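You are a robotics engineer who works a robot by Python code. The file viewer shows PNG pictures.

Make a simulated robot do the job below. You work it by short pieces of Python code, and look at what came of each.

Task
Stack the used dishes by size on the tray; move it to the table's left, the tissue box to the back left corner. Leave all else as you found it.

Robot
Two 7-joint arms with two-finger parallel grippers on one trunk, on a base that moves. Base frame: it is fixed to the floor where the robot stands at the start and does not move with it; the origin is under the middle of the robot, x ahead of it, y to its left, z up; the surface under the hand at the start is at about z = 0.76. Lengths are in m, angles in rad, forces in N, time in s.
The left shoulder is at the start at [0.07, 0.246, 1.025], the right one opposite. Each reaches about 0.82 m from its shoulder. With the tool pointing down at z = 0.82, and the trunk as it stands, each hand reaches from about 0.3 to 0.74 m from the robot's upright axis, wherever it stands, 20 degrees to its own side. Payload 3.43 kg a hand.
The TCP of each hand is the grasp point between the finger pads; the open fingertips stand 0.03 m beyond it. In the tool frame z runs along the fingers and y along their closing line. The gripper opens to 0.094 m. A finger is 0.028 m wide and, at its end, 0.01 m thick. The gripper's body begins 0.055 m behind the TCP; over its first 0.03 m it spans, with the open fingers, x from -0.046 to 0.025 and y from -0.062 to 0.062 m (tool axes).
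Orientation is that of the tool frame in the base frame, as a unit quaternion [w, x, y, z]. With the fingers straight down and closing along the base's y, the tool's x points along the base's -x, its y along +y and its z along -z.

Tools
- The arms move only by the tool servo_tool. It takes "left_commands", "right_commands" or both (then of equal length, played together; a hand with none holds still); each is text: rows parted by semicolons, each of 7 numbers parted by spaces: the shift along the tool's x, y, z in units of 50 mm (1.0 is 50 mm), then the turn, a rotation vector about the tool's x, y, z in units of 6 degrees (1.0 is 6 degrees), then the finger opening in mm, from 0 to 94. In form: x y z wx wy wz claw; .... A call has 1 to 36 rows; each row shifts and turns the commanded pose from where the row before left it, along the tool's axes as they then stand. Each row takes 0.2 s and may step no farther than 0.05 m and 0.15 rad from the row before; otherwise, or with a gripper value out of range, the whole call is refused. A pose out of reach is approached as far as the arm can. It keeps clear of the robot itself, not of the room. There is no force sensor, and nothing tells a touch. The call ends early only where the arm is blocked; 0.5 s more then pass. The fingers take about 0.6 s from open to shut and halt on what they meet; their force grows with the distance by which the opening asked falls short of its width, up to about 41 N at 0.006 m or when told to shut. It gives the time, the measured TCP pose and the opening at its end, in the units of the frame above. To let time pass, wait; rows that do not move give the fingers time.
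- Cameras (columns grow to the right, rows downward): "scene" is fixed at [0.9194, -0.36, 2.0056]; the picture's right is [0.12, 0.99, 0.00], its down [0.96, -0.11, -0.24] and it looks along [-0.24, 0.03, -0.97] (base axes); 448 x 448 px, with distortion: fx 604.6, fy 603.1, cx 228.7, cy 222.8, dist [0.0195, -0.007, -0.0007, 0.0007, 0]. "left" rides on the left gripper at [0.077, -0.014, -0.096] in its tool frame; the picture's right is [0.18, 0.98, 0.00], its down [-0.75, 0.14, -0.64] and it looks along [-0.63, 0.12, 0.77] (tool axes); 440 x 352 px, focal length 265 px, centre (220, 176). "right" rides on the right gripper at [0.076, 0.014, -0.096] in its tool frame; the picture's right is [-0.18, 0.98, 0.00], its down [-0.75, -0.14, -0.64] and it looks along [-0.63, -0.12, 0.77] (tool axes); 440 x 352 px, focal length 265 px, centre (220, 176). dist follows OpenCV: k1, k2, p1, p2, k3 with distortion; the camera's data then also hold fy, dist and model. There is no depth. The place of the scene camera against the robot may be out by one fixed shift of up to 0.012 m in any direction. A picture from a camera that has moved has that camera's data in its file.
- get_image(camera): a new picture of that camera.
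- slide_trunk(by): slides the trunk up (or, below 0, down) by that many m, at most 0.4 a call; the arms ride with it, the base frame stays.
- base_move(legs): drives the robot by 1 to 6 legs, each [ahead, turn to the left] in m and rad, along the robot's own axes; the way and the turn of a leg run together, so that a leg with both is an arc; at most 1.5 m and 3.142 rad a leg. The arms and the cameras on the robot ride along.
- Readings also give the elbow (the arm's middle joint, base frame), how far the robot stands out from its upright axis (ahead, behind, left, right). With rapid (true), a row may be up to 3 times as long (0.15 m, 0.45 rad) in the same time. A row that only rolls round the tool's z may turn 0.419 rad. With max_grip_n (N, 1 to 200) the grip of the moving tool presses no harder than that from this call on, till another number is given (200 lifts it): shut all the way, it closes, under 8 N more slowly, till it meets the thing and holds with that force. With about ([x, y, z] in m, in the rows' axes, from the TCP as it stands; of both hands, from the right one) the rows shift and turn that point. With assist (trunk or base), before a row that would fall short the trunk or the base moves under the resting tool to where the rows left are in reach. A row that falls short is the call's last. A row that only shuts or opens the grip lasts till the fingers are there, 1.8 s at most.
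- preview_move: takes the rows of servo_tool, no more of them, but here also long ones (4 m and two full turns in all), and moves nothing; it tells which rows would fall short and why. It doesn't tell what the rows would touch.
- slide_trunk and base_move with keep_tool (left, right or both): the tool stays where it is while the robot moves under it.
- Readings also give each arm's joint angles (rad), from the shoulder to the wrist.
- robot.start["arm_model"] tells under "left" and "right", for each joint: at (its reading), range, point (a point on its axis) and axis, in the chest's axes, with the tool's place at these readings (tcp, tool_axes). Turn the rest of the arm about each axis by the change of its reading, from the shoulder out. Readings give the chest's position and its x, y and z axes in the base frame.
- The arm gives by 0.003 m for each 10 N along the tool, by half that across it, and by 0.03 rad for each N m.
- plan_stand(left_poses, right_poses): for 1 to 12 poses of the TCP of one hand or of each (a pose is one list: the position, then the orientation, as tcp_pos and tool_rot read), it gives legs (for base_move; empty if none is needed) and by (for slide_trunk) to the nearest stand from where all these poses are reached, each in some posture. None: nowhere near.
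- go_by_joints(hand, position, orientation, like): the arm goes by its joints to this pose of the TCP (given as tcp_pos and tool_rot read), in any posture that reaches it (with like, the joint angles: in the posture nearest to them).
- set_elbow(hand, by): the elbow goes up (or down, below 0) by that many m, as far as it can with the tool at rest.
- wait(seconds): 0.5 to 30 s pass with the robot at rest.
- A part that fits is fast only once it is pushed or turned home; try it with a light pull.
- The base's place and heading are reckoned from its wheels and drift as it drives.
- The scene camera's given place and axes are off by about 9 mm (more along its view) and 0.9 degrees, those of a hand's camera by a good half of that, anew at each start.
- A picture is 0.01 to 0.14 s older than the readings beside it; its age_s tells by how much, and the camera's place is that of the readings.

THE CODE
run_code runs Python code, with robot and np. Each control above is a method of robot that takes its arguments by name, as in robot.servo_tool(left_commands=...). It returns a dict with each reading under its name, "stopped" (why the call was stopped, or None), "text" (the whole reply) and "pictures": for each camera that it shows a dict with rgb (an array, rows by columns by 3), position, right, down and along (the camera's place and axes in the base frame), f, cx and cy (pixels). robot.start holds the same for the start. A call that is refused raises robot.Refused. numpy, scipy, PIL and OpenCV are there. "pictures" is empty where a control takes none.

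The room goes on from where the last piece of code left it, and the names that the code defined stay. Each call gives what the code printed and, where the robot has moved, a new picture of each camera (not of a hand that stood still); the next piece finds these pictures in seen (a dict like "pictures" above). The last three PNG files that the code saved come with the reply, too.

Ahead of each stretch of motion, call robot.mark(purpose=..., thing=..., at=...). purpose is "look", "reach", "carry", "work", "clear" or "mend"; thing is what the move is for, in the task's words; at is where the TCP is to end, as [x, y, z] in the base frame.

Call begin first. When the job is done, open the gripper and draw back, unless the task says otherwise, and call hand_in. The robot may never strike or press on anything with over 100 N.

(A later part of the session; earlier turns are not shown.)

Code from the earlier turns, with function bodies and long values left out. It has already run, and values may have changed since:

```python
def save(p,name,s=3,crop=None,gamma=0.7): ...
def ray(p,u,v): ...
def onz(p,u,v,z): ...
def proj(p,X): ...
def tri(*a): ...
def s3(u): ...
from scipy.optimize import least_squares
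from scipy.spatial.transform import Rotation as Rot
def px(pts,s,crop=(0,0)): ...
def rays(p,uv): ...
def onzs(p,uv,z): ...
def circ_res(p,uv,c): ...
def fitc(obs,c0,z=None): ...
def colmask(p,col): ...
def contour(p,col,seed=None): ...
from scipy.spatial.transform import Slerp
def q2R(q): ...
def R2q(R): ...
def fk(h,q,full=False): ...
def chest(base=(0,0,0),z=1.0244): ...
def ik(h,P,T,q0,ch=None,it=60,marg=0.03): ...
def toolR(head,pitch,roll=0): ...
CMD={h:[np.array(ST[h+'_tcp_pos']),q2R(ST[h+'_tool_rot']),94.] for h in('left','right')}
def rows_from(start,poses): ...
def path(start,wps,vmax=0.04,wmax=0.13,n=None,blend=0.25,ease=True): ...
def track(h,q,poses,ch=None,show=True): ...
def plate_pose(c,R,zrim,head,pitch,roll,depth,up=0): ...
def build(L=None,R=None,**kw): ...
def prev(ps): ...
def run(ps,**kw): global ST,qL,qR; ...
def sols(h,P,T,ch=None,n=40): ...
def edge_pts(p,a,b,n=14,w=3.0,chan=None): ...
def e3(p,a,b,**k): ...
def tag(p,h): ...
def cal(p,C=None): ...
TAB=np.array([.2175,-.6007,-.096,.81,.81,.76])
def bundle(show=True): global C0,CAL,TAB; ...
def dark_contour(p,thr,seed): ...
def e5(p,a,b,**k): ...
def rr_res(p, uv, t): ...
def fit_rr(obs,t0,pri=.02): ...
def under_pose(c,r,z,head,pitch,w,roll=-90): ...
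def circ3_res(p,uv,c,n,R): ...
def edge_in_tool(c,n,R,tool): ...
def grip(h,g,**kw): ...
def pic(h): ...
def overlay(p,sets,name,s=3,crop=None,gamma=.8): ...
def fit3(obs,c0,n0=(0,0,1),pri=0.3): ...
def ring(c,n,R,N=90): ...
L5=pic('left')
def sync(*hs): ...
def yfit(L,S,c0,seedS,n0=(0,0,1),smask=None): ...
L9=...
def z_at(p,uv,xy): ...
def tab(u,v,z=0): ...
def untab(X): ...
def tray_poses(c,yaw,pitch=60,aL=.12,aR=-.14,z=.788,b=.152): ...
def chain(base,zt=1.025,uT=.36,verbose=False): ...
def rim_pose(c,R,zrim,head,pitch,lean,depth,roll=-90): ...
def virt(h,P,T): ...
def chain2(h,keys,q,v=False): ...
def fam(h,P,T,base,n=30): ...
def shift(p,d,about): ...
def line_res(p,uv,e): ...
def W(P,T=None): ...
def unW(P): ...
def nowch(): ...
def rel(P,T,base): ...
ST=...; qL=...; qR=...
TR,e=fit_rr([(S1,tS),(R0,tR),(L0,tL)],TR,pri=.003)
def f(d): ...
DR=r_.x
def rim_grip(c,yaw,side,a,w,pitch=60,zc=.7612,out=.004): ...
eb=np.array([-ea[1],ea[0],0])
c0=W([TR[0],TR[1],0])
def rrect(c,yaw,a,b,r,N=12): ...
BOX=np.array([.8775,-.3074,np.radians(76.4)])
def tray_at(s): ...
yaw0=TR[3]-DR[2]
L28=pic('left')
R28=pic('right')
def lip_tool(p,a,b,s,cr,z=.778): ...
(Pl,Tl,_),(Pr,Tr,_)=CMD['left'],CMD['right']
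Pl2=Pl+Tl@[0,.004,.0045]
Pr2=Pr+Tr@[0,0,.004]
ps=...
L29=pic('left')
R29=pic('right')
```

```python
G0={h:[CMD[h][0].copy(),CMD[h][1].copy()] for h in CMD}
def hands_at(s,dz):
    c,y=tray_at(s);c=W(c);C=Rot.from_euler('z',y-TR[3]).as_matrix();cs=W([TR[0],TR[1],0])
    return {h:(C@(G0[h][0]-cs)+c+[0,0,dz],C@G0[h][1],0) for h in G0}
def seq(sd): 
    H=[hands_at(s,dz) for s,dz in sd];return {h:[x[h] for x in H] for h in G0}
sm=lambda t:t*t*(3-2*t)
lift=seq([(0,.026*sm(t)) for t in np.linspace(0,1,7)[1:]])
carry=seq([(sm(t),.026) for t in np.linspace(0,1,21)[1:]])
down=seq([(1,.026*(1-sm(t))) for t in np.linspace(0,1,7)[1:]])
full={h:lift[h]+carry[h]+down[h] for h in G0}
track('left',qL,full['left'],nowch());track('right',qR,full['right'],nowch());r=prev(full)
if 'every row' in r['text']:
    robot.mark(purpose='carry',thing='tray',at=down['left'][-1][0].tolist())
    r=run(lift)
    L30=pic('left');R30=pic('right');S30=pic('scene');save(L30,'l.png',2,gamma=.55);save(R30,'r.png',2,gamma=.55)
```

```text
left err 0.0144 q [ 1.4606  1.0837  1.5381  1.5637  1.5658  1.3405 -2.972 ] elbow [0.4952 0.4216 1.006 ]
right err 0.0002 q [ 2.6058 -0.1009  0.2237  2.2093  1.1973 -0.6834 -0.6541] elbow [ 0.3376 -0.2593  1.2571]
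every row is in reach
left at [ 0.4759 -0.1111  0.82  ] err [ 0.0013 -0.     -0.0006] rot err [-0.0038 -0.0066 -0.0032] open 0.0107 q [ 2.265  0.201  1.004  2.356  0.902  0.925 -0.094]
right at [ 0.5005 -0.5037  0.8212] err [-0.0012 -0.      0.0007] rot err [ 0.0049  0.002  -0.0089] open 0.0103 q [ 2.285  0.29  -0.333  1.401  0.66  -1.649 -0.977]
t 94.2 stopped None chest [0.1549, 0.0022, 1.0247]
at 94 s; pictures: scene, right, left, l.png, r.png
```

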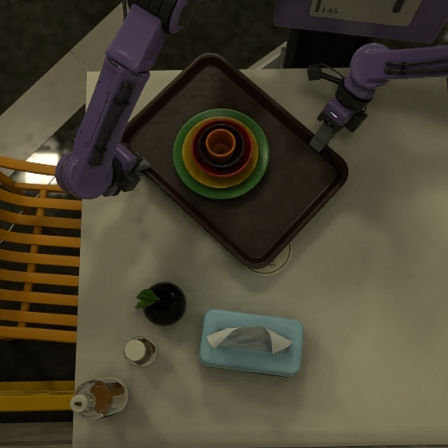

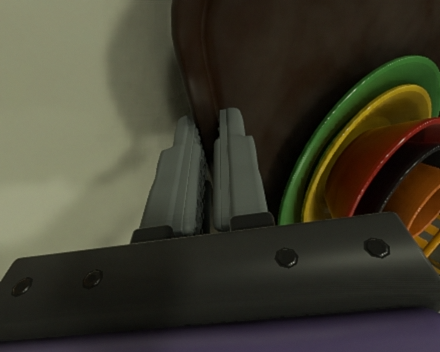

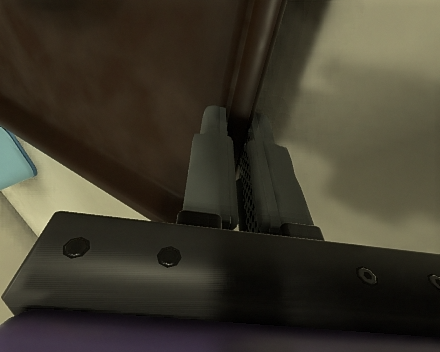

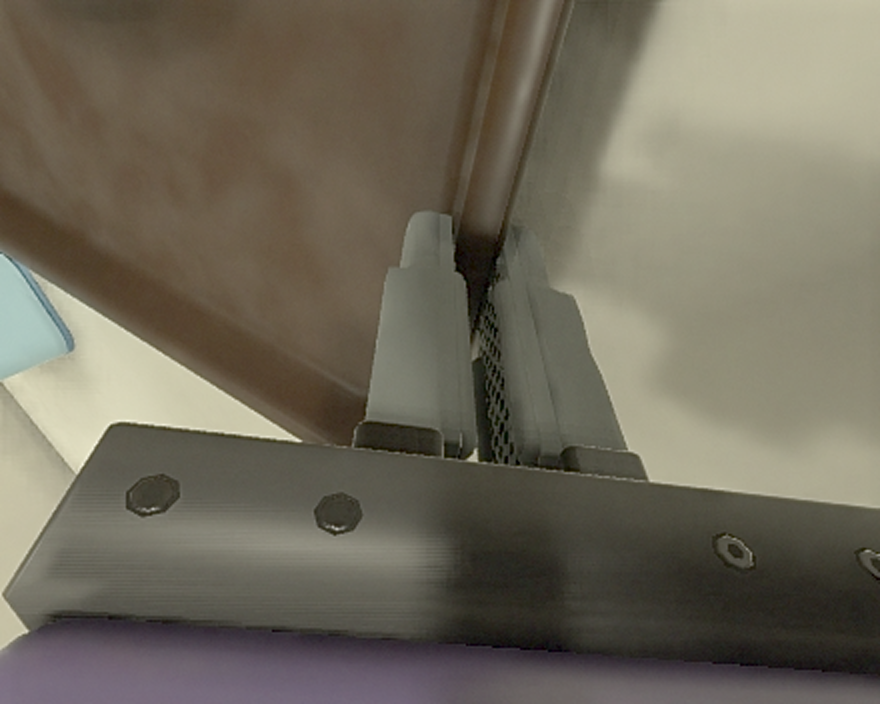

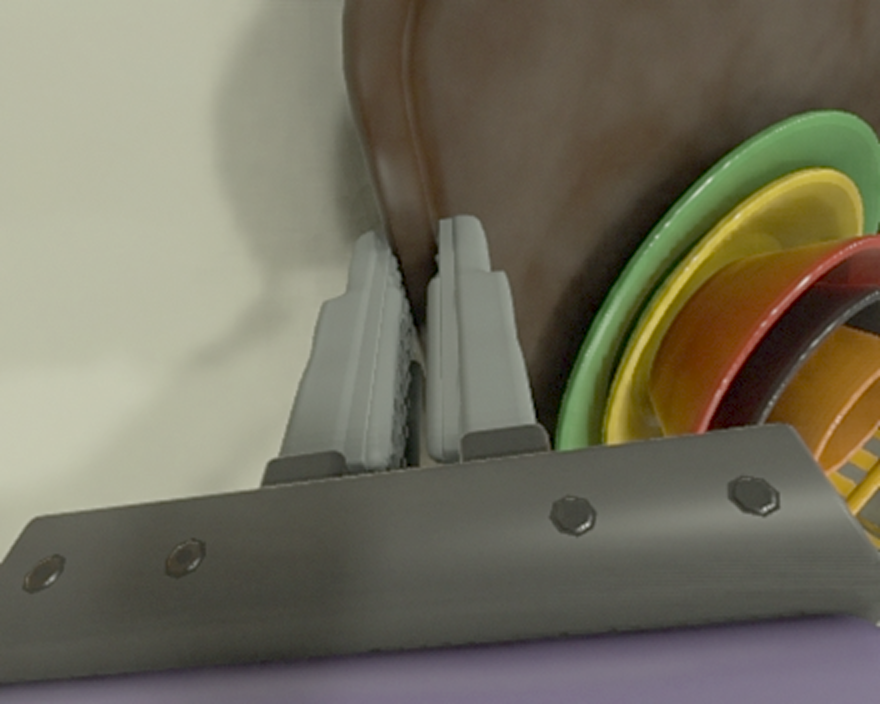

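```python
q=qL.copy();ch=nowch()
for P,T,_ in carry['left']:
    q,e=ik('left',P,T,q,ch);print(P,round(e,4),q)
prev({h:carry[h]+down[h] for h in carry})
P,T,_=down['left'][-1]
for qq in sorted([x for x in sols('left',P,T,ch,n=30) if x[0]>.8],key=lambda x:(x[5]>0,x[2])): print(qq)
```

```text
[ 0.476  -0.1088  0.8206] 0.0001 [ 2.2692  0.2112  1.0032  2.3632  0.9154  0.9196 -0.1061]
[ 0.4799 -0.1022  0.8206] 0.0 [ 2.2762  0.2415  0.9832  2.3786  0.9103  0.8977 -0.1282]
[ 0.4863 -0.092   0.8206] 0.0 [ 2.2881  0.2893  0.9498  2.4003  0.9048  0.8616 -0.1666]
[ 0.4952 -0.0787  0.8206] 0.0 [ 2.3063  0.3515  0.902   2.4234  0.9048  0.8109 -0.2257]
[ 0.5065 -0.063   0.8206] 0.0 [ 2.333   0.4238  0.8389  2.4426  0.9187  0.7448 -0.3108]
[ 0.5201 -0.0456  0.8206] 0.0 [ 2.371   0.4983  0.7592  2.4523  0.959   0.6624 -0.4283]
[ 0.5361 -0.027   0.8206] 0.0001 [ 2.4229  0.5633  0.6624  2.4477  1.0433  0.5636 -0.5867]
[ 0.5541 -0.0079  0.8206] 0.0002 [ 2.4875  0.6036  0.5503  2.4251  1.1993  0.4495 -0.8033]
[0.574  0.0113 0.8206] 0.0 [ 2.5455  0.6238  0.4402  2.3826  1.4809  0.349  -1.1484]
[0.5955 0.03   0.8206] 0.0 [ 2.5289  0.7383  0.4131  2.3215  1.7151  0.4116 -1.581 ]
[0.618  0.048  0.8206] 0.0001 [ 2.4834  0.8627  0.4353  2.2444  1.8218  0.533  -1.9136]
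[0.641  0.0649 0.8206] 0.0001 [ 2.4314  0.9443  0.4736  2.1536  1.8982  0.6452 -2.1834]
[0.664  0.0803 0.8206] 0.0 [ 2.3747  0.9881  0.5193  2.0542  1.9625  0.7451 -2.4108]
[0.6863 0.0942 0.8206] 0.0 [ 2.3164  1.0031  0.5657  1.95    2.0191  0.8342 -2.606 ]
[0.7073 0.1063 0.8206] 0.0 [ 2.2602  0.9983  0.6077  1.8457  2.0675  0.9143 -2.7733]
[0.726  0.1166 0.8206] 0.0 [ 2.2093  0.9819  0.6429  1.7463  2.1067  0.9858 -2.9138]
[0.7418 0.1248 0.8206] 0.0001 [ 2.0347  1.0349  0.8623  1.658   1.9688  1.1247 -2.972 ]
[0.754  0.1308 0.8206] 0.0038 [ 1.4971  1.1097  1.5571  1.6016  1.5706  1.3982 -2.972 ]
[0.7618 0.1346 0.8206] 0.0111 [ 1.5152  1.1005  1.5371  1.5855  1.5706  1.3932 -2.972 ]
[0.7646 0.1359 0.8206] 0.0137 [ 1.5213  1.0972  1.5303  1.5799  1.5706  1.3913 -2.972 ]
every row is in reach
[ 1.9702 -0.3683 -0.8237  1.5064  2.0104 -1.7135 -0.3296]
[ 2.1324 -0.1765 -0.5452  1.5069  1.6249 -1.4399 -0.3909]
[ 2.2768  0.4962  0.1181  1.5064  0.4083 -0.965  -0.0039]
[ 1.374   1.0677  1.6505  1.5064 -0.7858 -1.4239  0.8799]
[ 1.3507  1.0667  1.6815  1.5065 -0.7949 -1.4354  0.888 ]
[ 0.9396  0.9752  2.2536  1.5064 -0.9526 -1.6903  1.0384]
[2.2544 0.6052 0.2343 1.5068 2.8323 0.9593 2.7587]
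[2.2475 0.6276 0.2599 1.5069 2.7888 0.9611 2.7856]
at 94 s; pictures: scene
```

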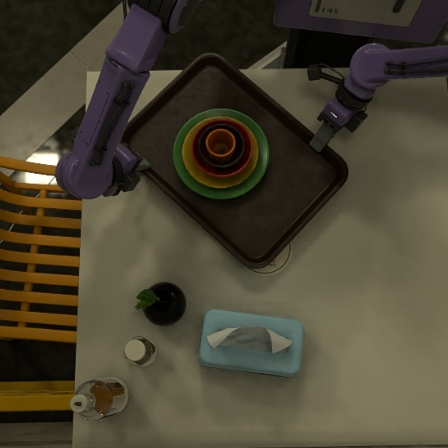

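```python
def tray_at(s):
    u0,v0=untab(TR[:2]);u=u0+(END[0]-u0)*s**2;v=v0+(END[1]-v0)*s
    return tab(u,v),TR[3]+(TAB[2]+np.radians(END[2])-TR[3])*s
for END in[(.335,.625,3),(.335,.62,5),(.335,.615,8),(.30,.625,0),(.30,.62,3),(.30,.62,5),(.28,.625,0),(.28,.62,3)]:
    ca=seq([(sm(t),.026) for t in np.linspace(0,1,21)[1:]]);print(END,end=' ');track('left',qL,ca['left'],nowch())
```

```text
(0.335, 0.625, 3) left err 0.0029 q [ 1.4903  1.133   1.5649  1.5982  1.5706  1.3991 -2.972 ] elbow [0.4869 0.4308 1.0126]
(0.335, 0.62, 5) left err 0.0001 q [ 2.0073  1.0711  0.8985  1.6326  1.9339  1.1523 -2.972 ] elbow [0.4882 0.4236 1.0754]
(0.335, 0.615, 8) left err 0.0001 q [ 2.2321  1.0046  0.6011  1.6991  2.1267  0.9999 -2.9431] elbow [0.4832 0.4169 1.1096]
(0.3, 0.625, 0) left err 0.0028 q [ 1.4976  1.1857  1.5516  1.7031  1.5706  1.394  -2.972 ] elbow [0.4759 0.4413 1.0143]
(0.3, 0.62, 3) left err 0.0001 q [ 2.1788  1.0864  0.7054  1.7548  1.999   1.0845 -2.972 ] elbow [0.4752 0.4312 1.0931]
(0.3, 0.62, 5) left err 0.0001 q [ 2.3085  1.0518  0.5399  1.7937  2.0975  1.0031 -2.9594] elbow [0.4701 0.4289 1.1115]
(0.28, 0.625, 0) left err 0.0002 q [ 1.9683  1.1876  0.9876  1.7841  1.8057  1.2153 -2.972 ] elbow [0.4681 0.4454 1.0606]
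(0.28, 0.62, 3) left err 0.0002 q [ 2.3414  1.0707  0.5164  1.8428  2.0799  1.0062 -2.9665] elbow [0.4647 0.4336 1.112 ]
at 94 s; pictures: none, as the robot has not moved
```

```python
END=(.32,.62,6.5)
sm2=lambda t:.5*t+.5*sm(t)
ts=np.linspace(0,1,27)[1:]
carry=seq([(sm(t),.026-.012*max(0,(t-.85)/.15)) for t in ts])
down=seq([(1,z) for z in(.009,.005,.002,0,-.001)])
full={h:carry[h]+down[h] for h in carry}
track('left',qL,full['left'],nowch());r=prev(full)
if 'every row' in r['text']:
    robot.mark(purpose='carry',thing='tray',at=down['left'][-1][0].tolist())
    r=run(full)
    L31=pic('left');R31=pic('right');S31=pic('scene');save(L31,'l.png',2,gamma=.55);save(R31,'r.png',2,gamma=.55);save(S31,'s.png',2,gamma=.6)
```

```text
left err 0.0002 q [ 2.1843  1.0232  0.5921  1.7191  2.1235  0.9508 -2.972 ] elbow [0.4842 0.42   1.0996]
every row is in reach
left at [0.7327 0.146  0.7963] err [0.0012 0.0004 0.0027] rot err [-0.0007  0.0063 -0.0013] open 0.0107 q [ 2.166  1.026  0.618  1.705  2.114  0.976 -2.978]
right at [ 0.5028 -0.1743  0.7957] err [0.0005 0.     0.0022] rot err [ 0.014  -0.0027 -0.0007] open 0.0102 q [ 2.578 -0.093  0.162  2.157  1.127 -0.796 -0.677]
t 100.7 stopped None chest [0.1536, 0.0026, 1.0271]
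at 101 s; pictures: scene, right, left, l.png, r.png, s.png
```

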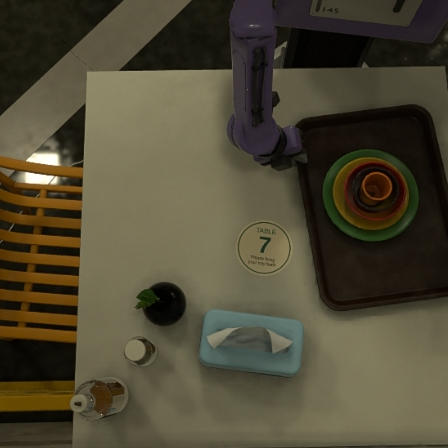

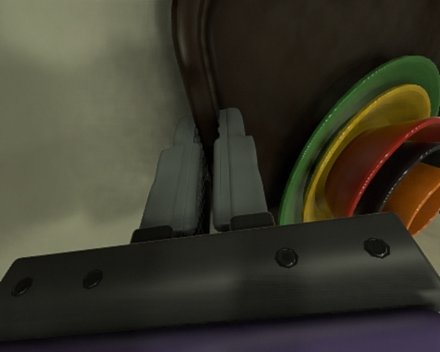

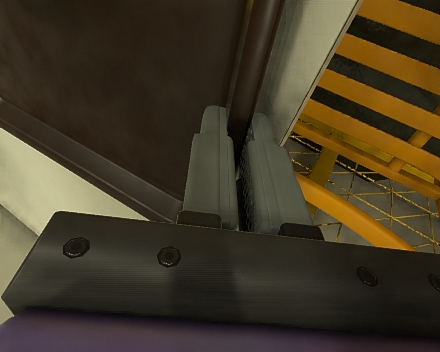

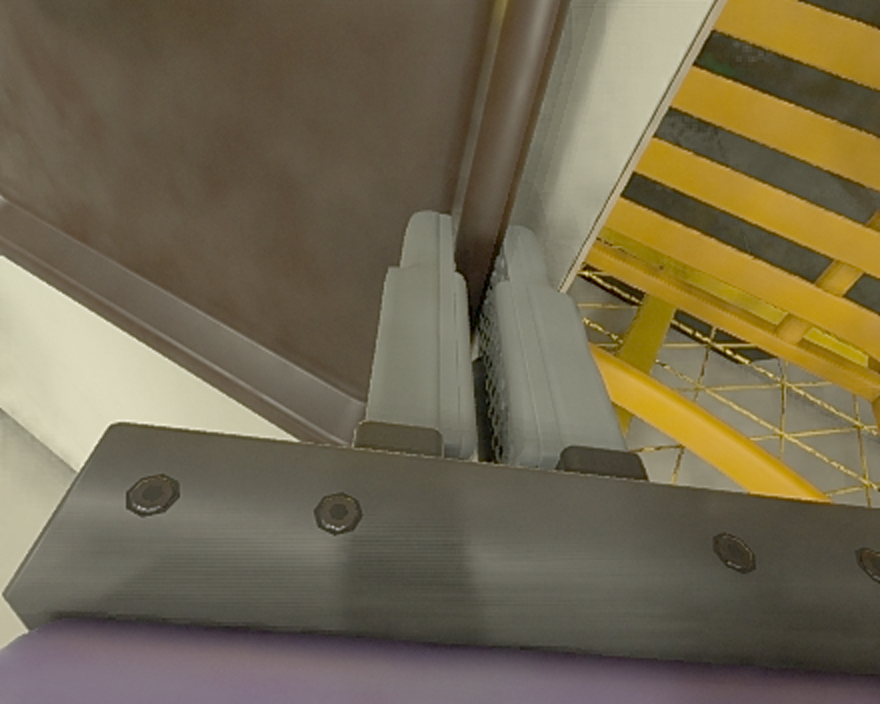

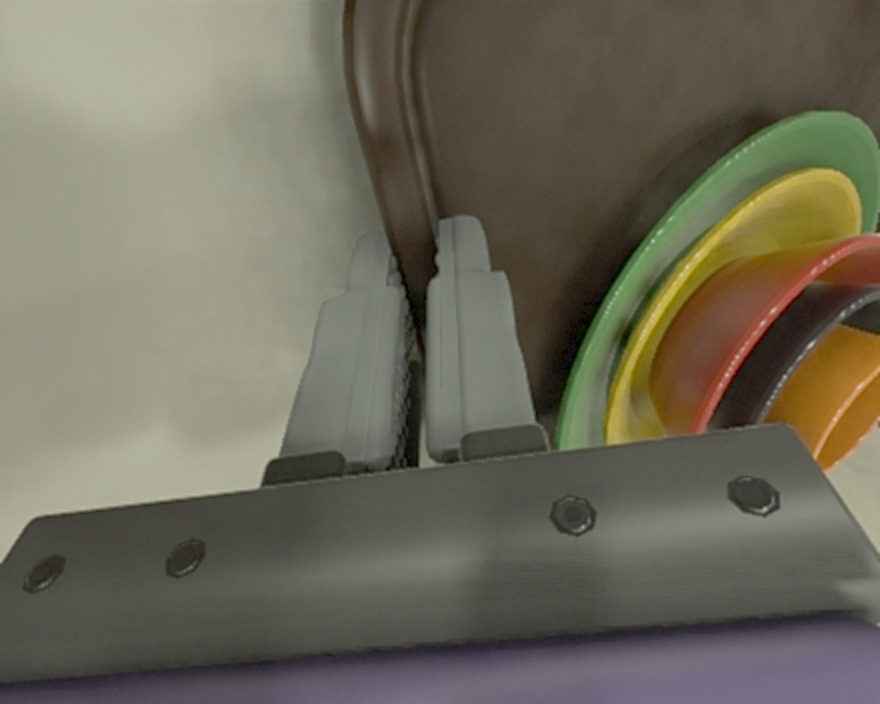

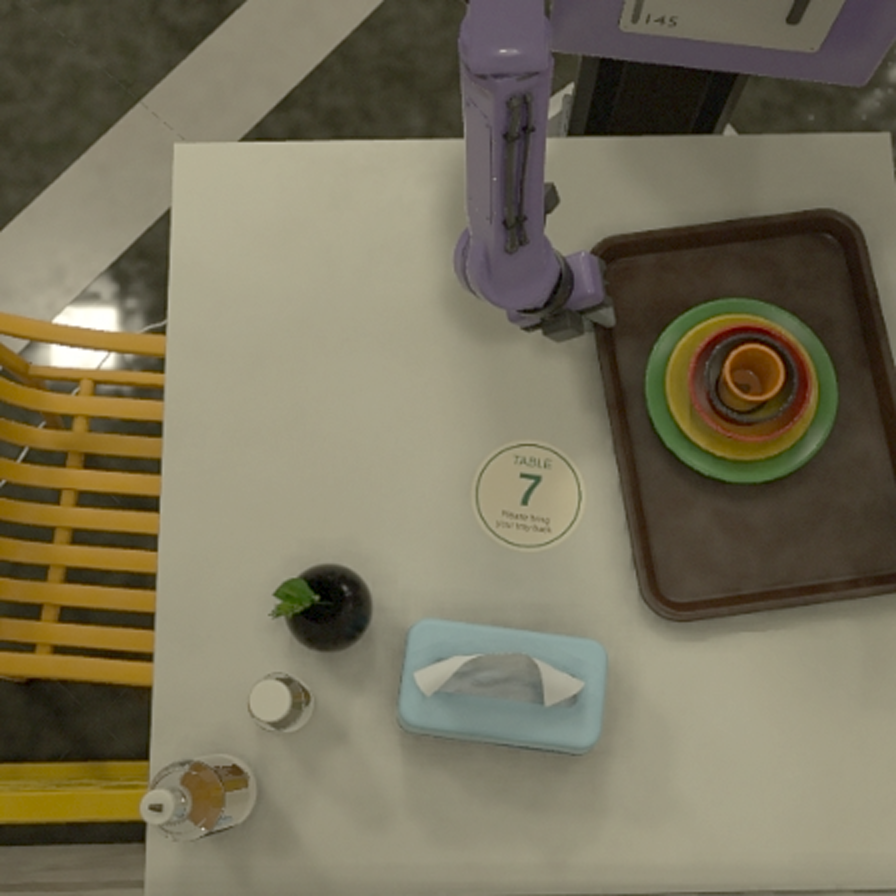

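```python
sync()
(Pl,Tl,_),(Pr,Tr,_)=CMD['left'],CMD['right']
Pl2=Pl-Tl[:,2]*.04;Pr2=Pr-Tr[:,2]*.04
robot.mark(purpose='clear',thing='tray',at=Pl2.tolist())
ps={'left':[(Pl,Tl,18)]+path([Pl,Tl,18],[(Pl2,Tl,22,.4)],n=4),'right':[(Pr,Tr,18)]+path([Pr,Tr,18],[(Pr2,Tr,22,.4)],n=4)}
r=run(ps)
S32=pic('scene');L32=pic('left');R32=pic('right')
save(S32,'s.png',7,(120,270,320,390),gamma=.55);save(L9,'a.png',7,(0,160,170,260),gamma=.55);save(L5,'b.png',7,(0,180,170,300),gamma=.55)
```

```text
left at [0.7306 0.1672 0.8281] err [-0.0021  0.0011 -0.0028] rot err [ 0.0025 -0.0126 -0.0008] open 0.0226 q [ 2.311  1.082  0.553  1.733  2.075  1.07  -3.004]
right at [ 0.5018 -0.1939  0.8298] err [-0.0013  0.0009 -0.0002] rot err [-0.0102  0.0024 -0.0014] open 0.0212 q [ 2.69  -0.08   0.115  2.171  1.073 -0.906 -0.571]
t 102.9 stopped None chest [0.1534, 0.0031, 1.0252]
at 103 s; pictures: scene, right, left, s.png, a.png, b.png
```

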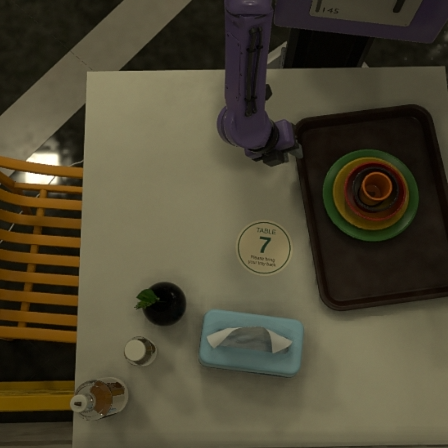

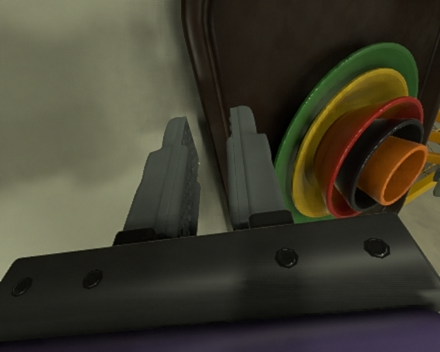

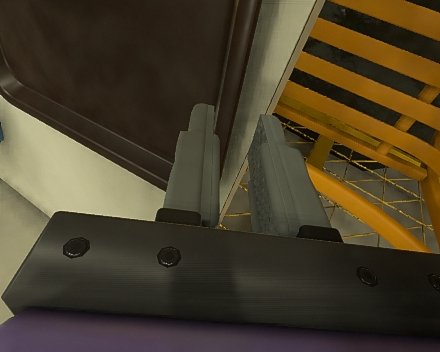

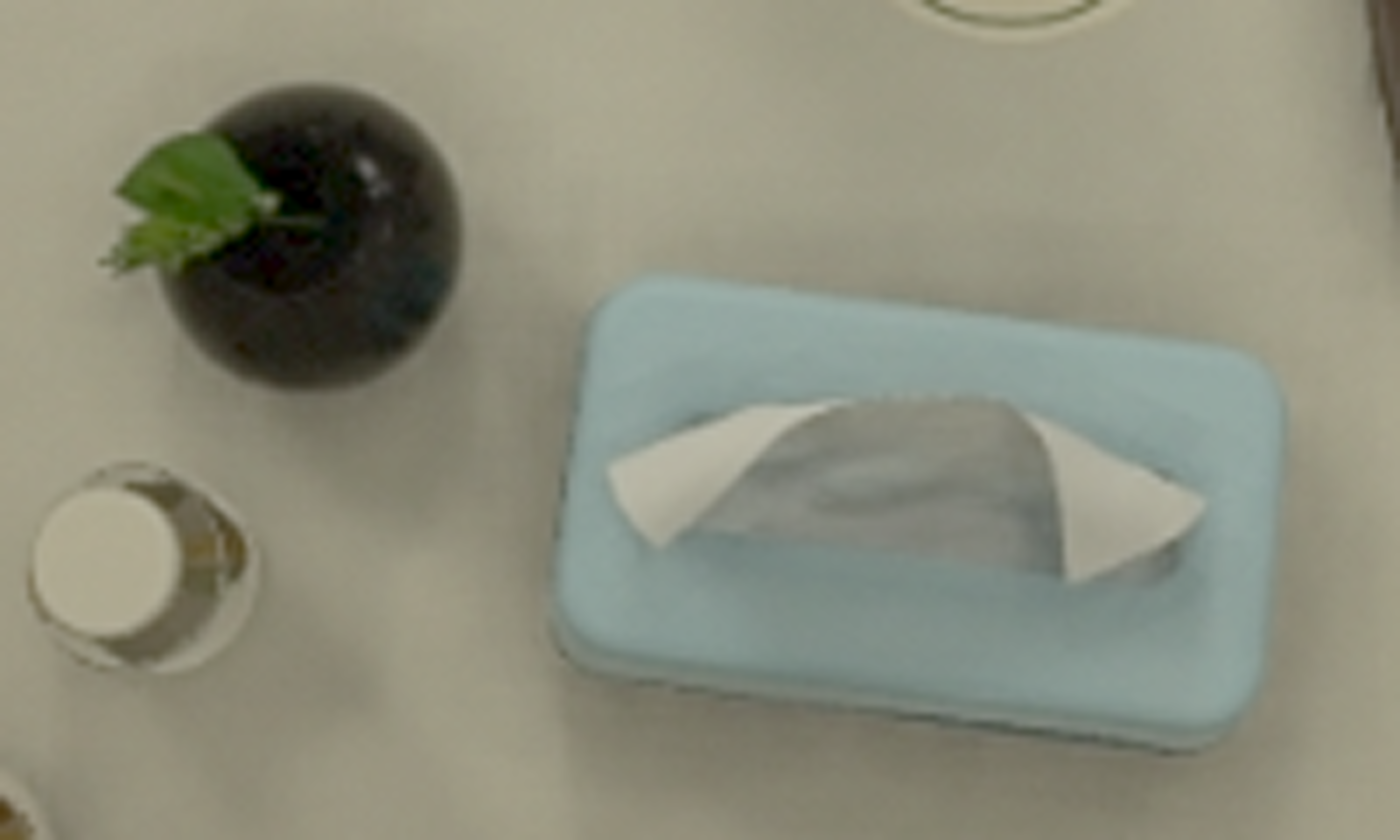

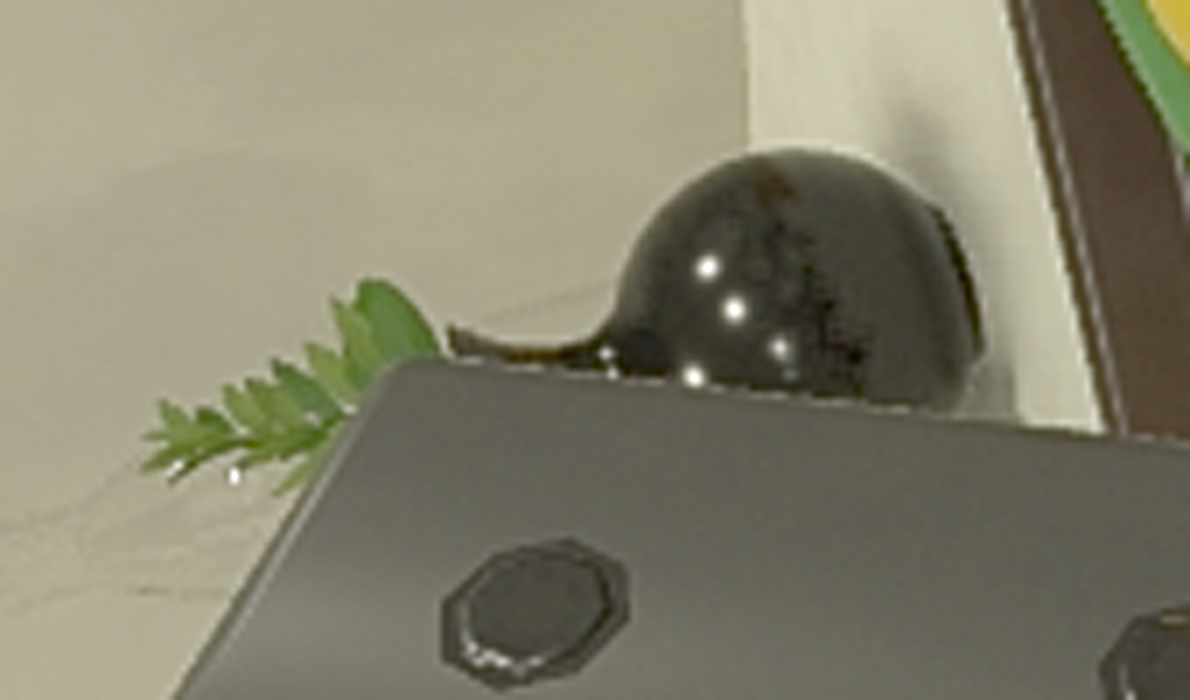

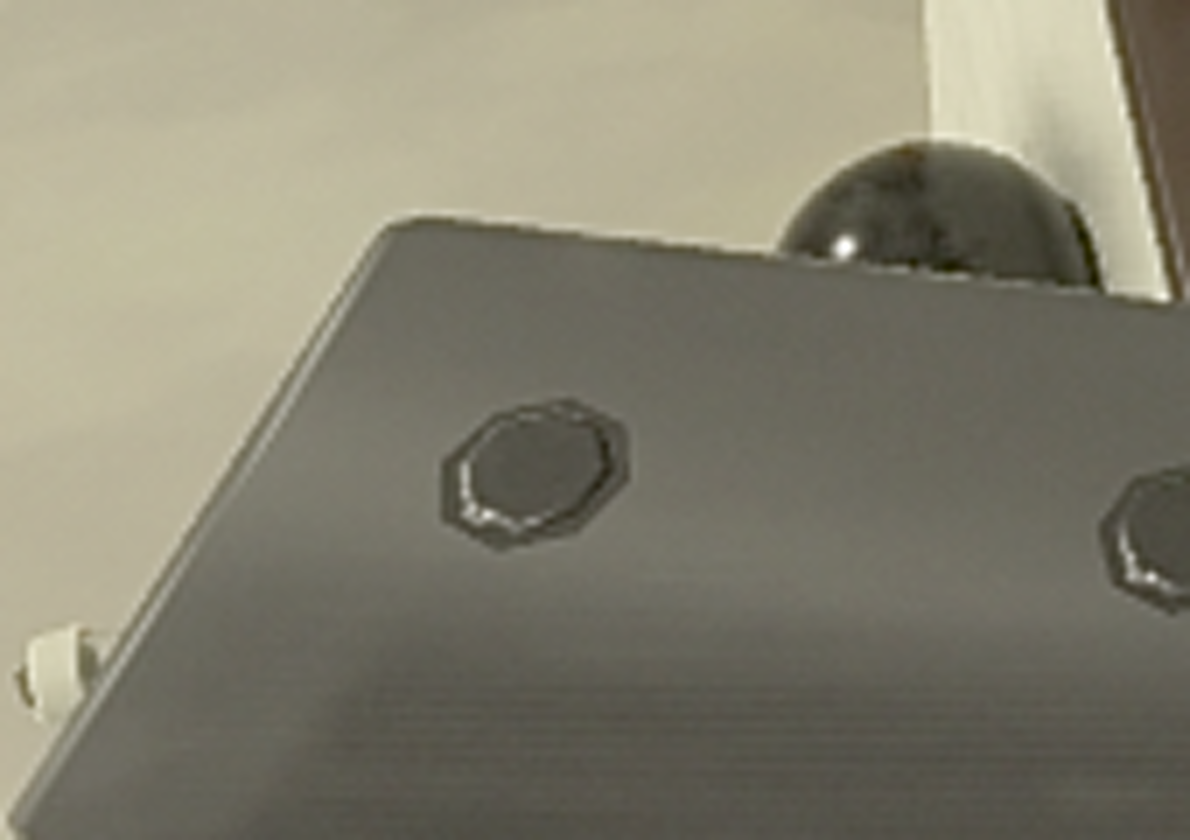

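```python
sync()
def push_pose(c,az,pitch,lean,zc=.808,gap=0,lat=-.003):
    a=np.array([np.cos(az),np.sin(az),0]);w=np.array([a[1],-a[0],0])   # w points to the wall
    T=Rot.from_rotvec(a*np.radians(-lean)).as_matrix()@toolR(np.degrees(az),pitch,180)
    C=np.array([c[0],c[1],zc])-a*(.0955+gap)+w*lat
    return C-T@[.014,0,.03],T
GOAL=tab(TAB[3]-.054-.014,TAB[4]-.098-.018);print(GOAL)
def box_path(c0,az0,goal,az1,N=200,dip=7.):
    t=np.linspace(0,1,N);az=az0+(az1-az0)*sm(np.clip((t-.3)/.7,0,1))-np.radians(dip)*np.sin(np.pi*t)**2*1.0
    def end(x):
        be=x[1]*(.6+.8*sm(np.clip(t/.6,0,1)));d=x[0]*np.c_[np.cos(az-be),np.sin(az-be)]/(N-1)
        return np.array(c0[:2])+np.r_[[[0,0]],np.cumsum((d[1:]+d[:-1])/2,0)],be
    x=least_squares(lambda x:end(x)[0][-1]-goal[:2],[.35,.15]).x;C,be=end(x)
    l=-.0945*np.tan(be)+.0064*np.gradient(az,t)/x[0];print('len',x[0],'slip',np.degrees(be[[0,-1]]),'force line',l.min(),l.max())
    return t,C,az
bt,bC,bA=box_path(BOX,BOX[2],GOAL,TAB[2]+np.pi/2)
def push_at(t,gap=0):
    c=[np.interp(t,bt,bC[:,0]),np.interp(t,bt,bC[:,1])]
    return push_pose(c,np.interp(t,bt,bA),80-20*sm(np.clip((t-.1)/.6,0,1)),22*sm(np.clip((t-.1)/.8,0,1)),gap=gap)
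trayP=rrect(tab(END[0],END[1]),TAB[2]+np.radians(END[2]),.211,.153,.04)
for t in np.linspace(0,1,6):
    P,T=push_at(t);i=int(t*199);B=rrect(bC[i],bA[i],.098,.054,.02)
    print(t,P,T[:,2],'to tray',np.linalg.norm(B[:,None]-trayP[None],axis=2).min().round(3),'to wall',round(TAB[3]-max(untab(p)[0] for p in B),3))
NOW=tuple(ST['robot x, y, heading']);SA=(NOW[0],NOW[1],np.radians(29))
P0,T0=push_at(0,.012)
Pm,Tm=np.array([.47,-.52,1.02]),toolR(-95,90)
keys=[(CMD['right'][0]+[0,-.03,.06],CMD['right'][1],NOW),(Pm,Tm,NOW),(P0+[0,0,.19],T0,SA),(P0,T0,SA)]+[(*push_at(t),SA) for t in np.linspace(.1,1,10)]
pr=[(*rel(*k),42) for k in keys];q=qR.copy();cur=CMD['right']
for P,T,g in pr:
    q=track('right',q,path(cur,[(P,T,g)],ease=False),nowch());cur=[P,T,g]
prev({'right':pr})
```

```text
[1.0363 0.0159 0.    ]
len 0.3613158007529835 slip [ 6.1915 14.4468] force line -0.024159808483427952 -0.010359101933010418
0.0 [ 0.8477 -0.418   0.8351] [ 0.0408  0.1688 -0.9848] to tray 0.063 to wall 0.131
0.2 [ 0.8688 -0.3499  0.8346] [ 0.0705  0.1869 -0.9799] to tray 0.044 to wall 0.109
0.4 [ 0.893  -0.2868  0.8312] [ 0.2214  0.2845 -0.9328] to tray 0.06 to wall 0.076
0.6000000000000001 [ 0.934  -0.2302  0.827 ] [ 0.3553  0.392  -0.8486] to tray 0.079 to wall 0.047
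0.8 [ 0.9806 -0.1709  0.8257] [ 0.3883  0.4428 -0.8082] to tray 0.11 to wall 0.028
1.0 [ 1.0149 -0.1053  0.8256] [ 0.3691  0.468  -0.803 ] to tray 0.142 to wall 0.014
right err 0.0000 q [ 2.8475 -0.056   0.0312  2.1582  1.0123 -1.1125 -0.4177] elbow [ 0.2749 -0.2631  1.2933]
right err 0.0001 q [ 2.6825 -0.2883 -0.8368  1.746   1.0042 -1.5634  0.9867] elbow [ 0.316  -0.2279  1.271 ]
right err 0.0001 q [ 2.4427  0.6481 -1.0429  0.6896  1.1639 -2.0204  1.8658] elbow [ 0.2604 -0.4783  1.1806]
right err 0.0001 q [ 2.157   0.6565 -0.9528  0.9872  1.147  -1.4953  1.4375] elbow [ 0.2974 -0.4881  1.1298]
right err 0.0000 q [ 2.1482  0.5542 -0.9188  1.0575  1.1559 -1.4506  1.4843] elbow [ 0.32   -0.4696  1.1379]
right err 0.0000 q [ 2.1547  0.4895 -0.8905  1.1146  1.1775 -1.4     1.5126] elbow [ 0.3323 -0.4562  1.1447]
right err 0.0000 q [ 2.1795  0.4415 -0.8546  1.1876  1.2196 -1.3144  1.4923] elbow [ 0.3388 -0.4449  1.1536]
right err 0.0000 q [ 2.2022  0.417  -0.8048  1.2429  1.2742 -1.2157  1.4253] elbow [ 0.3413 -0.4382  1.1599]
right err 0.0000 q [ 2.2051  0.4196 -0.7394  1.2508  1.3293 -1.1334  1.3295] elbow [ 0.342  -0.4377  1.1596]
right err 0.0000 q [ 2.1764  0.4358 -0.6658  1.2019  1.3712 -1.0853  1.2418] elbow [ 0.3445 -0.4411  1.1512]
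right err 0.0000 q [ 2.1149  0.4395 -0.5998  1.1053  1.3893 -1.0683  1.2007] elbow [ 0.3525 -0.4425  1.1364]
right err 0.0001 q [ 2.0312  0.4295 -0.5479  0.9723  1.3889 -1.0766  1.2173] elbow [ 0.3636 -0.4415  1.1168]
right err 0.0001 q [ 1.9297  0.4193 -0.5051  0.8018  1.3806 -1.1144  1.2981] elbow [ 0.3741 -0.4403  1.0919]
right err 0.0000 q [ 1.8221  0.403  -0.4786  0.6163  1.3716 -1.153   1.4271] elbow [ 0.3832 -0.4376  1.0648]
every row is in reach
at 103 s; pictures: scene
```

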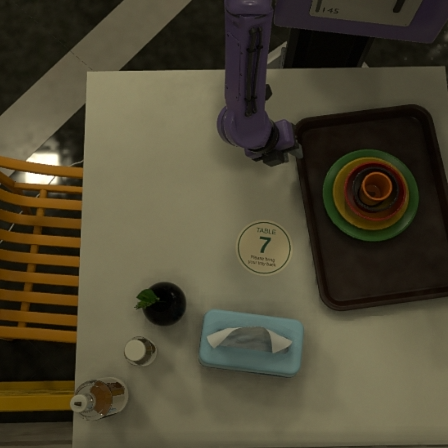

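```python
Pm,Tm=np.array([.68,-.35,1.02]),toolR(76,80,180)
sl=Slerp([0,1],Rot.from_matrix([CMD['right'][1],Tm]))
ps=build(R=[(CMD['right'][0]+[0,-.03,.06],sl(.12).as_matrix(),28),(Pm,Tm,42)],
         L=[(CMD['left'][0]+[-.03,.02,.07],toolR(-80,62,-90),30),(np.array([.52,.24,.97]),toolR(-60,70,-90),60)],wmax=.14)
print(len(ps['right']));r=prev(ps)
if 'every row' in r['text']:
    robot.mark(purpose='reach',thing='tissue box',at=P0.tolist())
    r=run(ps)
    if not r['stopped']:
        r=robot.base_move(legs=[[0,float(np.radians(29)-NOW[2])]],keep_tool='right');print(r['text']);ST=r
        qL=np.array(r['left_joint angles']);qR=np.array(r['right_joint angles']);sync()
```

```text
15
every row is in reach
left at [0.5217 0.2401 0.9697] err [ 0.0017  0.0001 -0.0003] rot err [-0.0009  0.0099 -0.0018] open 0.0605 q [ 2.606  1.943  1.173  2.508  1.056  2.321 -2.478]
right at [ 0.6788 -0.3507  1.0217] err [-0.0012 -0.0007  0.0017] rot err [-0.0025 -0.0051 -0.0038] open 0.0414 q [ 2.505 -0.185 -0.272  1.161  1.007 -1.71   1.897]
t 107.1 stopped None chest [0.154, 0.0026, 1.0252]
clock: 114.0
left_tcp_pos: [0.252, 0.4295, 0.9706]
left_tool_rot: [0.102, -0.597, 0.784, -0.139]
left_opening: 0.0605
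left_joint angles: [2.604, 1.944, 1.176, 2.513, 1.056, 2.32, -2.471]
left_elbow: [-0.0803, 0.4759, 0.9513]
right_tcp_pos: [0.6859, -0.339, 1.0209]
right_tool_rot: [-0.054, 0.778, 0.622, 0.069]
right_opening: 0.0414
right_joint angles: [2.969, 0.08, -1.112, 1.808, 0.735, -1.497, 1.541]
right_elbow: [0.4173, -0.1864, 1.3068]
trunk travel left (down, up): [-0.605, 0.235]
robot x, y, heading: [0.1577, 0.0051, 0.531]
stands out: [0.362, 0.272, 0.597, 0.651]
chest position: [0.1538, 0.0025, 1.0254]
chest axes: [[0.8629, 0.5054, 0.0], [-0.5054, 0.8629, 0.0], [0.0, 0.0, 1.0]]
at 114 s; pictures: scene, right, left
```

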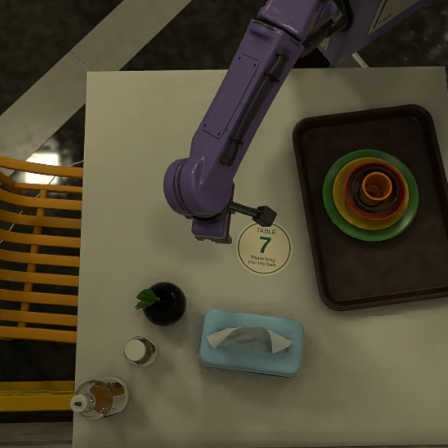

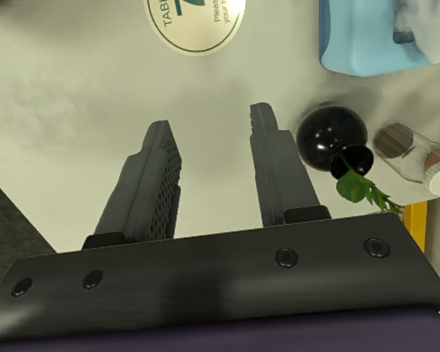

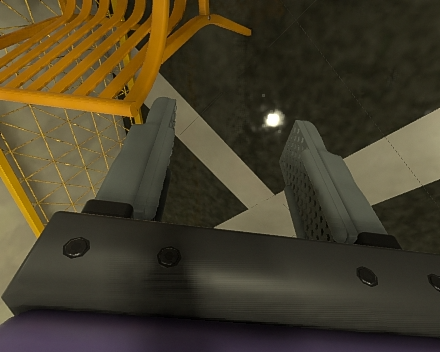

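```python
S33=tag(seen['scene'],'scene');R33=tag(seen['right'],'right')
save(R33,'r.png',3,gamma=.6);save(R33,'r2.png',7,(280,0,440,230),gamma=.55);save(S33,'s.png',10,(225,210,305,285),gamma=.7)
```

```text
at 114 s; pictures: r.png, r2.png, s.png
```

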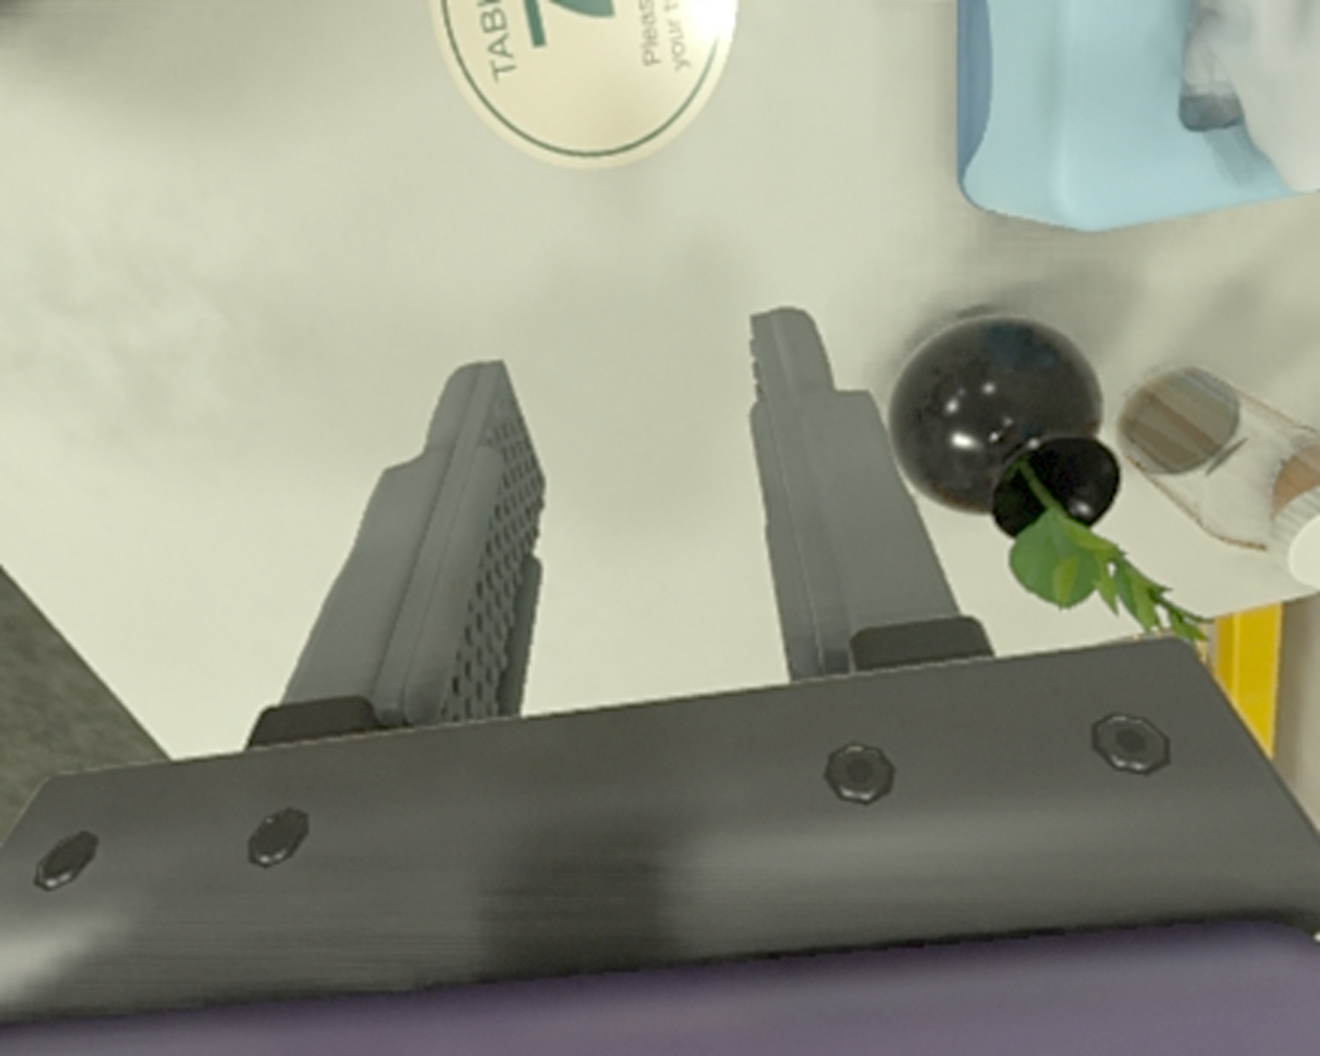

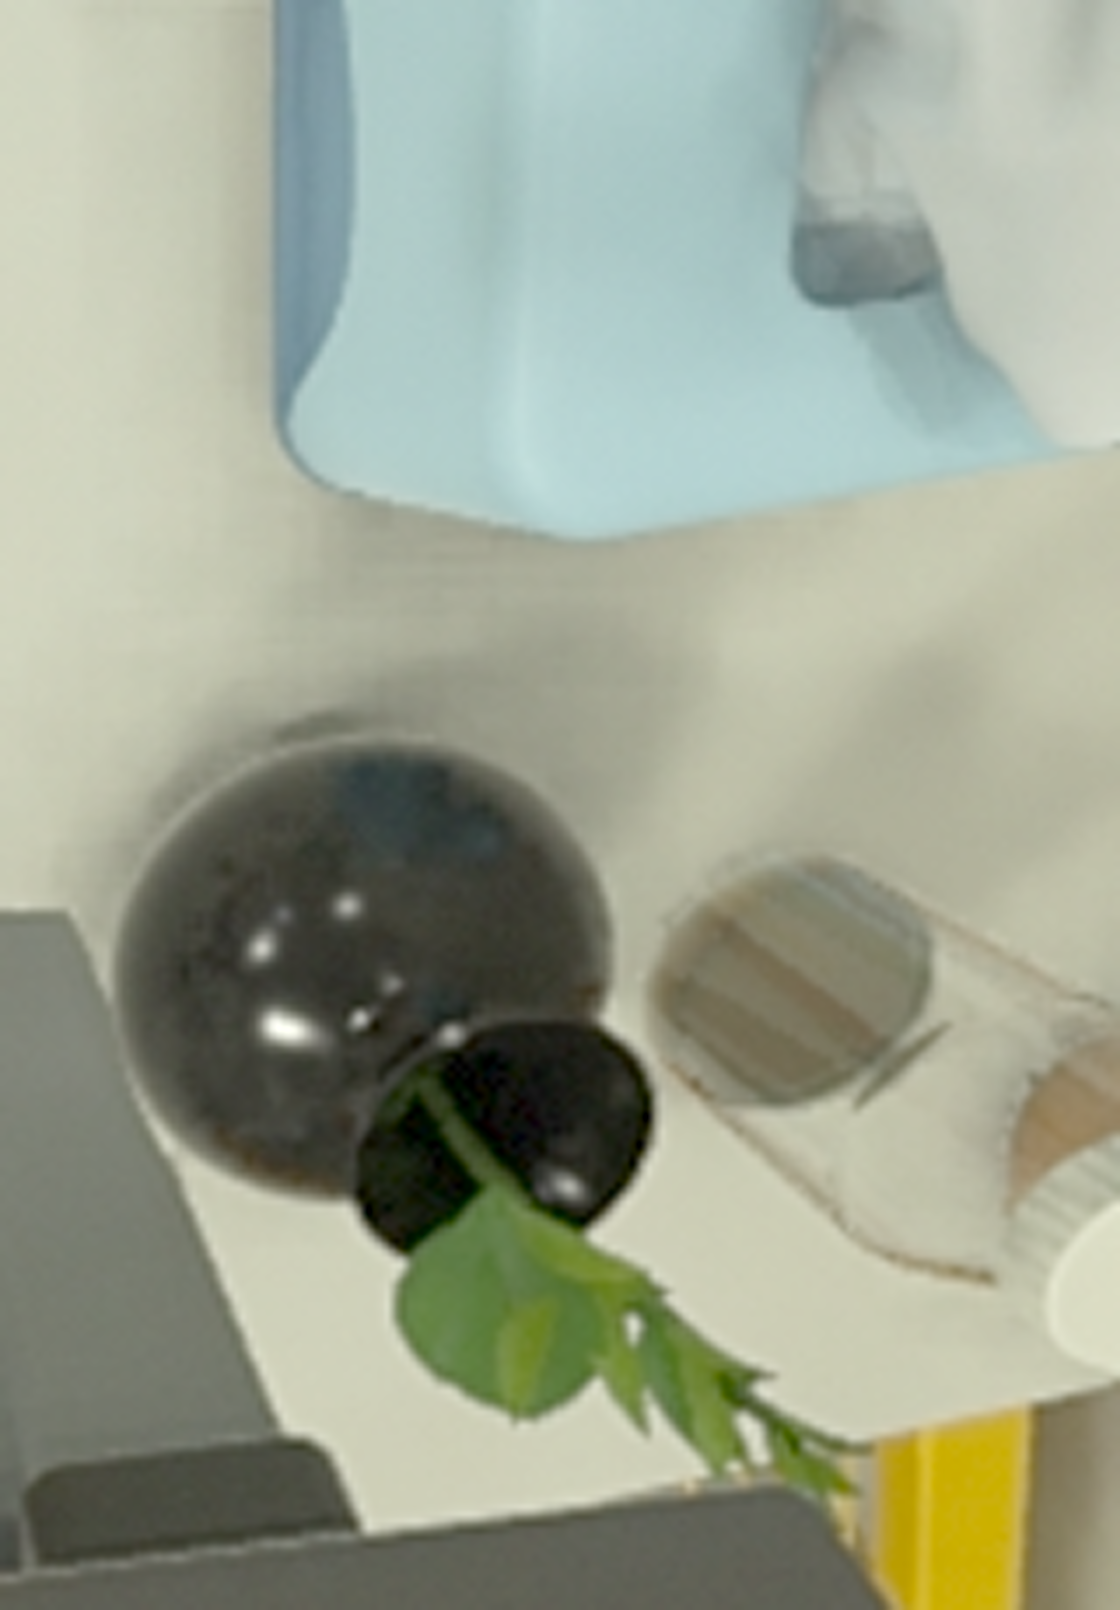

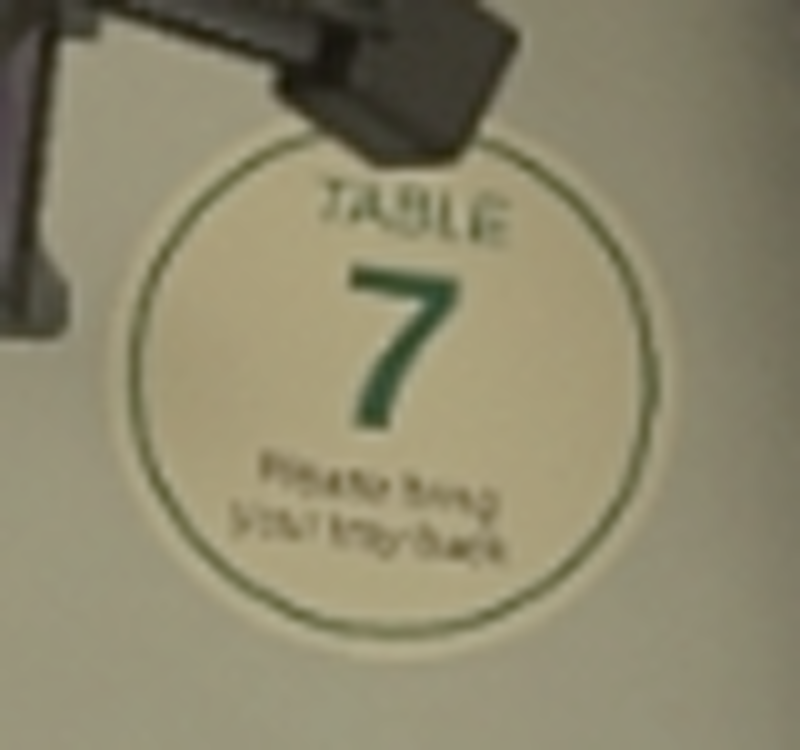

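```python
stS=px([(132,375),(160,255),(230,172),(310,135),(490,143),(590,210),(650,340),(645,440),(580,560),(480,622),(390,634),(280,605),(185,525),(145,450)],10,(225,210))
STK,e=fitc([(cal(S33),stS)],[.69,-.25,.76,.05],.7595);print(STK,e)
stR=px([(443,5),(460,65),(495,115),(540,143),(590,155),(640,143),(685,112),(715,60)],3)
ab=ST['robot x, y, heading'];c7=(280,0)
eF=e3(R33,(5,572),(165,755),n=8);eR=edge_pts(R33,px((890,1440),7,c7),px((1110,1390),7,c7),n=6,w=2)
def f(d): return np.r_[circ_res(shift(R33,d,ab),stR,STK),line_res(shift(R33,d,ab),eR,'R')*.7,line_res(shift(R33,d,ab),eF,'F')*.5]
r_=least_squares(f,[0,0,0],loss='soft_l1',x_scale=.01);DR=r_.x;DAB=np.array([ab[0],ab[1],0]);print(DR,r_.fun.round(1))
R33s=shift(R33,DR,ab);S33c=cal(S33);cS=(120,270)
a_=np.array([np.cos(BOX[2]),np.sin(BOX[2]),0]);w_=np.array([a_[1],-a_[0],0]);F=np.r_[BOX[:2],0]-a_*.0955
def loc(X): return np.array([(X-F)@a_,(X-F)@w_,X[2]])
for n,s_,r2 in(('vase',(312,237),(362,965)),('mouth',(280,215),(505,1145)),('plant tip',(102,262),(858,1492)),('leaf',(190,180),(500,1310)),('cap',(105,562),(1135,1290))):
    X,e=tri((S33c,*px(s_,7,cS)),(R33s,*px(r2,7,c7)));print(n,X,loc(X),np.round(e,4))
print('box foot',[loc(X) for X in onzs(R33s,px([(273,10),(274,250),(280,440),(330,490)],7,c7),.761)])
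print('box top end',[loc(X) for X in onzs(R33s,px([(620,538),(850,495),(1050,455)],7,c7),.842)])
```

```text
[ 0.6863 -0.2553  0.7595  0.0545] 0.15780532746160256
[ 0.0049  0.0048 -0.0223] [-0.3  0.   0.2 -0.5  0.   0.1  1.   1.   0.5  0.3  0.5  0.3  0.3  0.5
 -0.5 -0.5 -0.5 -0.5 -0.6 -0.6 -0.7 -0.7]
vase [ 0.7844 -0.469   0.7956] [-0.0835 -0.0524  0.7956] [0.0003 0.0003]
mouth [ 0.7843 -0.4714  0.8632] [-0.0858 -0.052   0.8632] [0.0014 0.0014]
plant tip [ 0.8006 -0.5099  0.9181] [-0.1194 -0.0271  0.9181] [0.002 0.002]
leaf [ 0.7743 -0.4927  0.8753] [-0.1089 -0.0567  0.8753] [0.0008 0.0008]
cap [ 0.8676 -0.5255  0.8741] [-0.1189  0.0416  0.8741] [0.0052 0.0052]
box foot [array([ 0.0721, -0.0575,  0.761 ]), array([ 0.0368, -0.0577,  0.761 ]), array([ 0.0058, -0.0569,  0.761 ]), array([-0.0045, -0.0481,  0.761 ])]
box top end [array([-0.0022, -0.033 ,  0.842 ]), array([-0.0022, -0.0019,  0.842 ]), array([-0.0019,  0.0244,  0.842 ])]
at 114 s; pictures: none, as the robot has not moved
```

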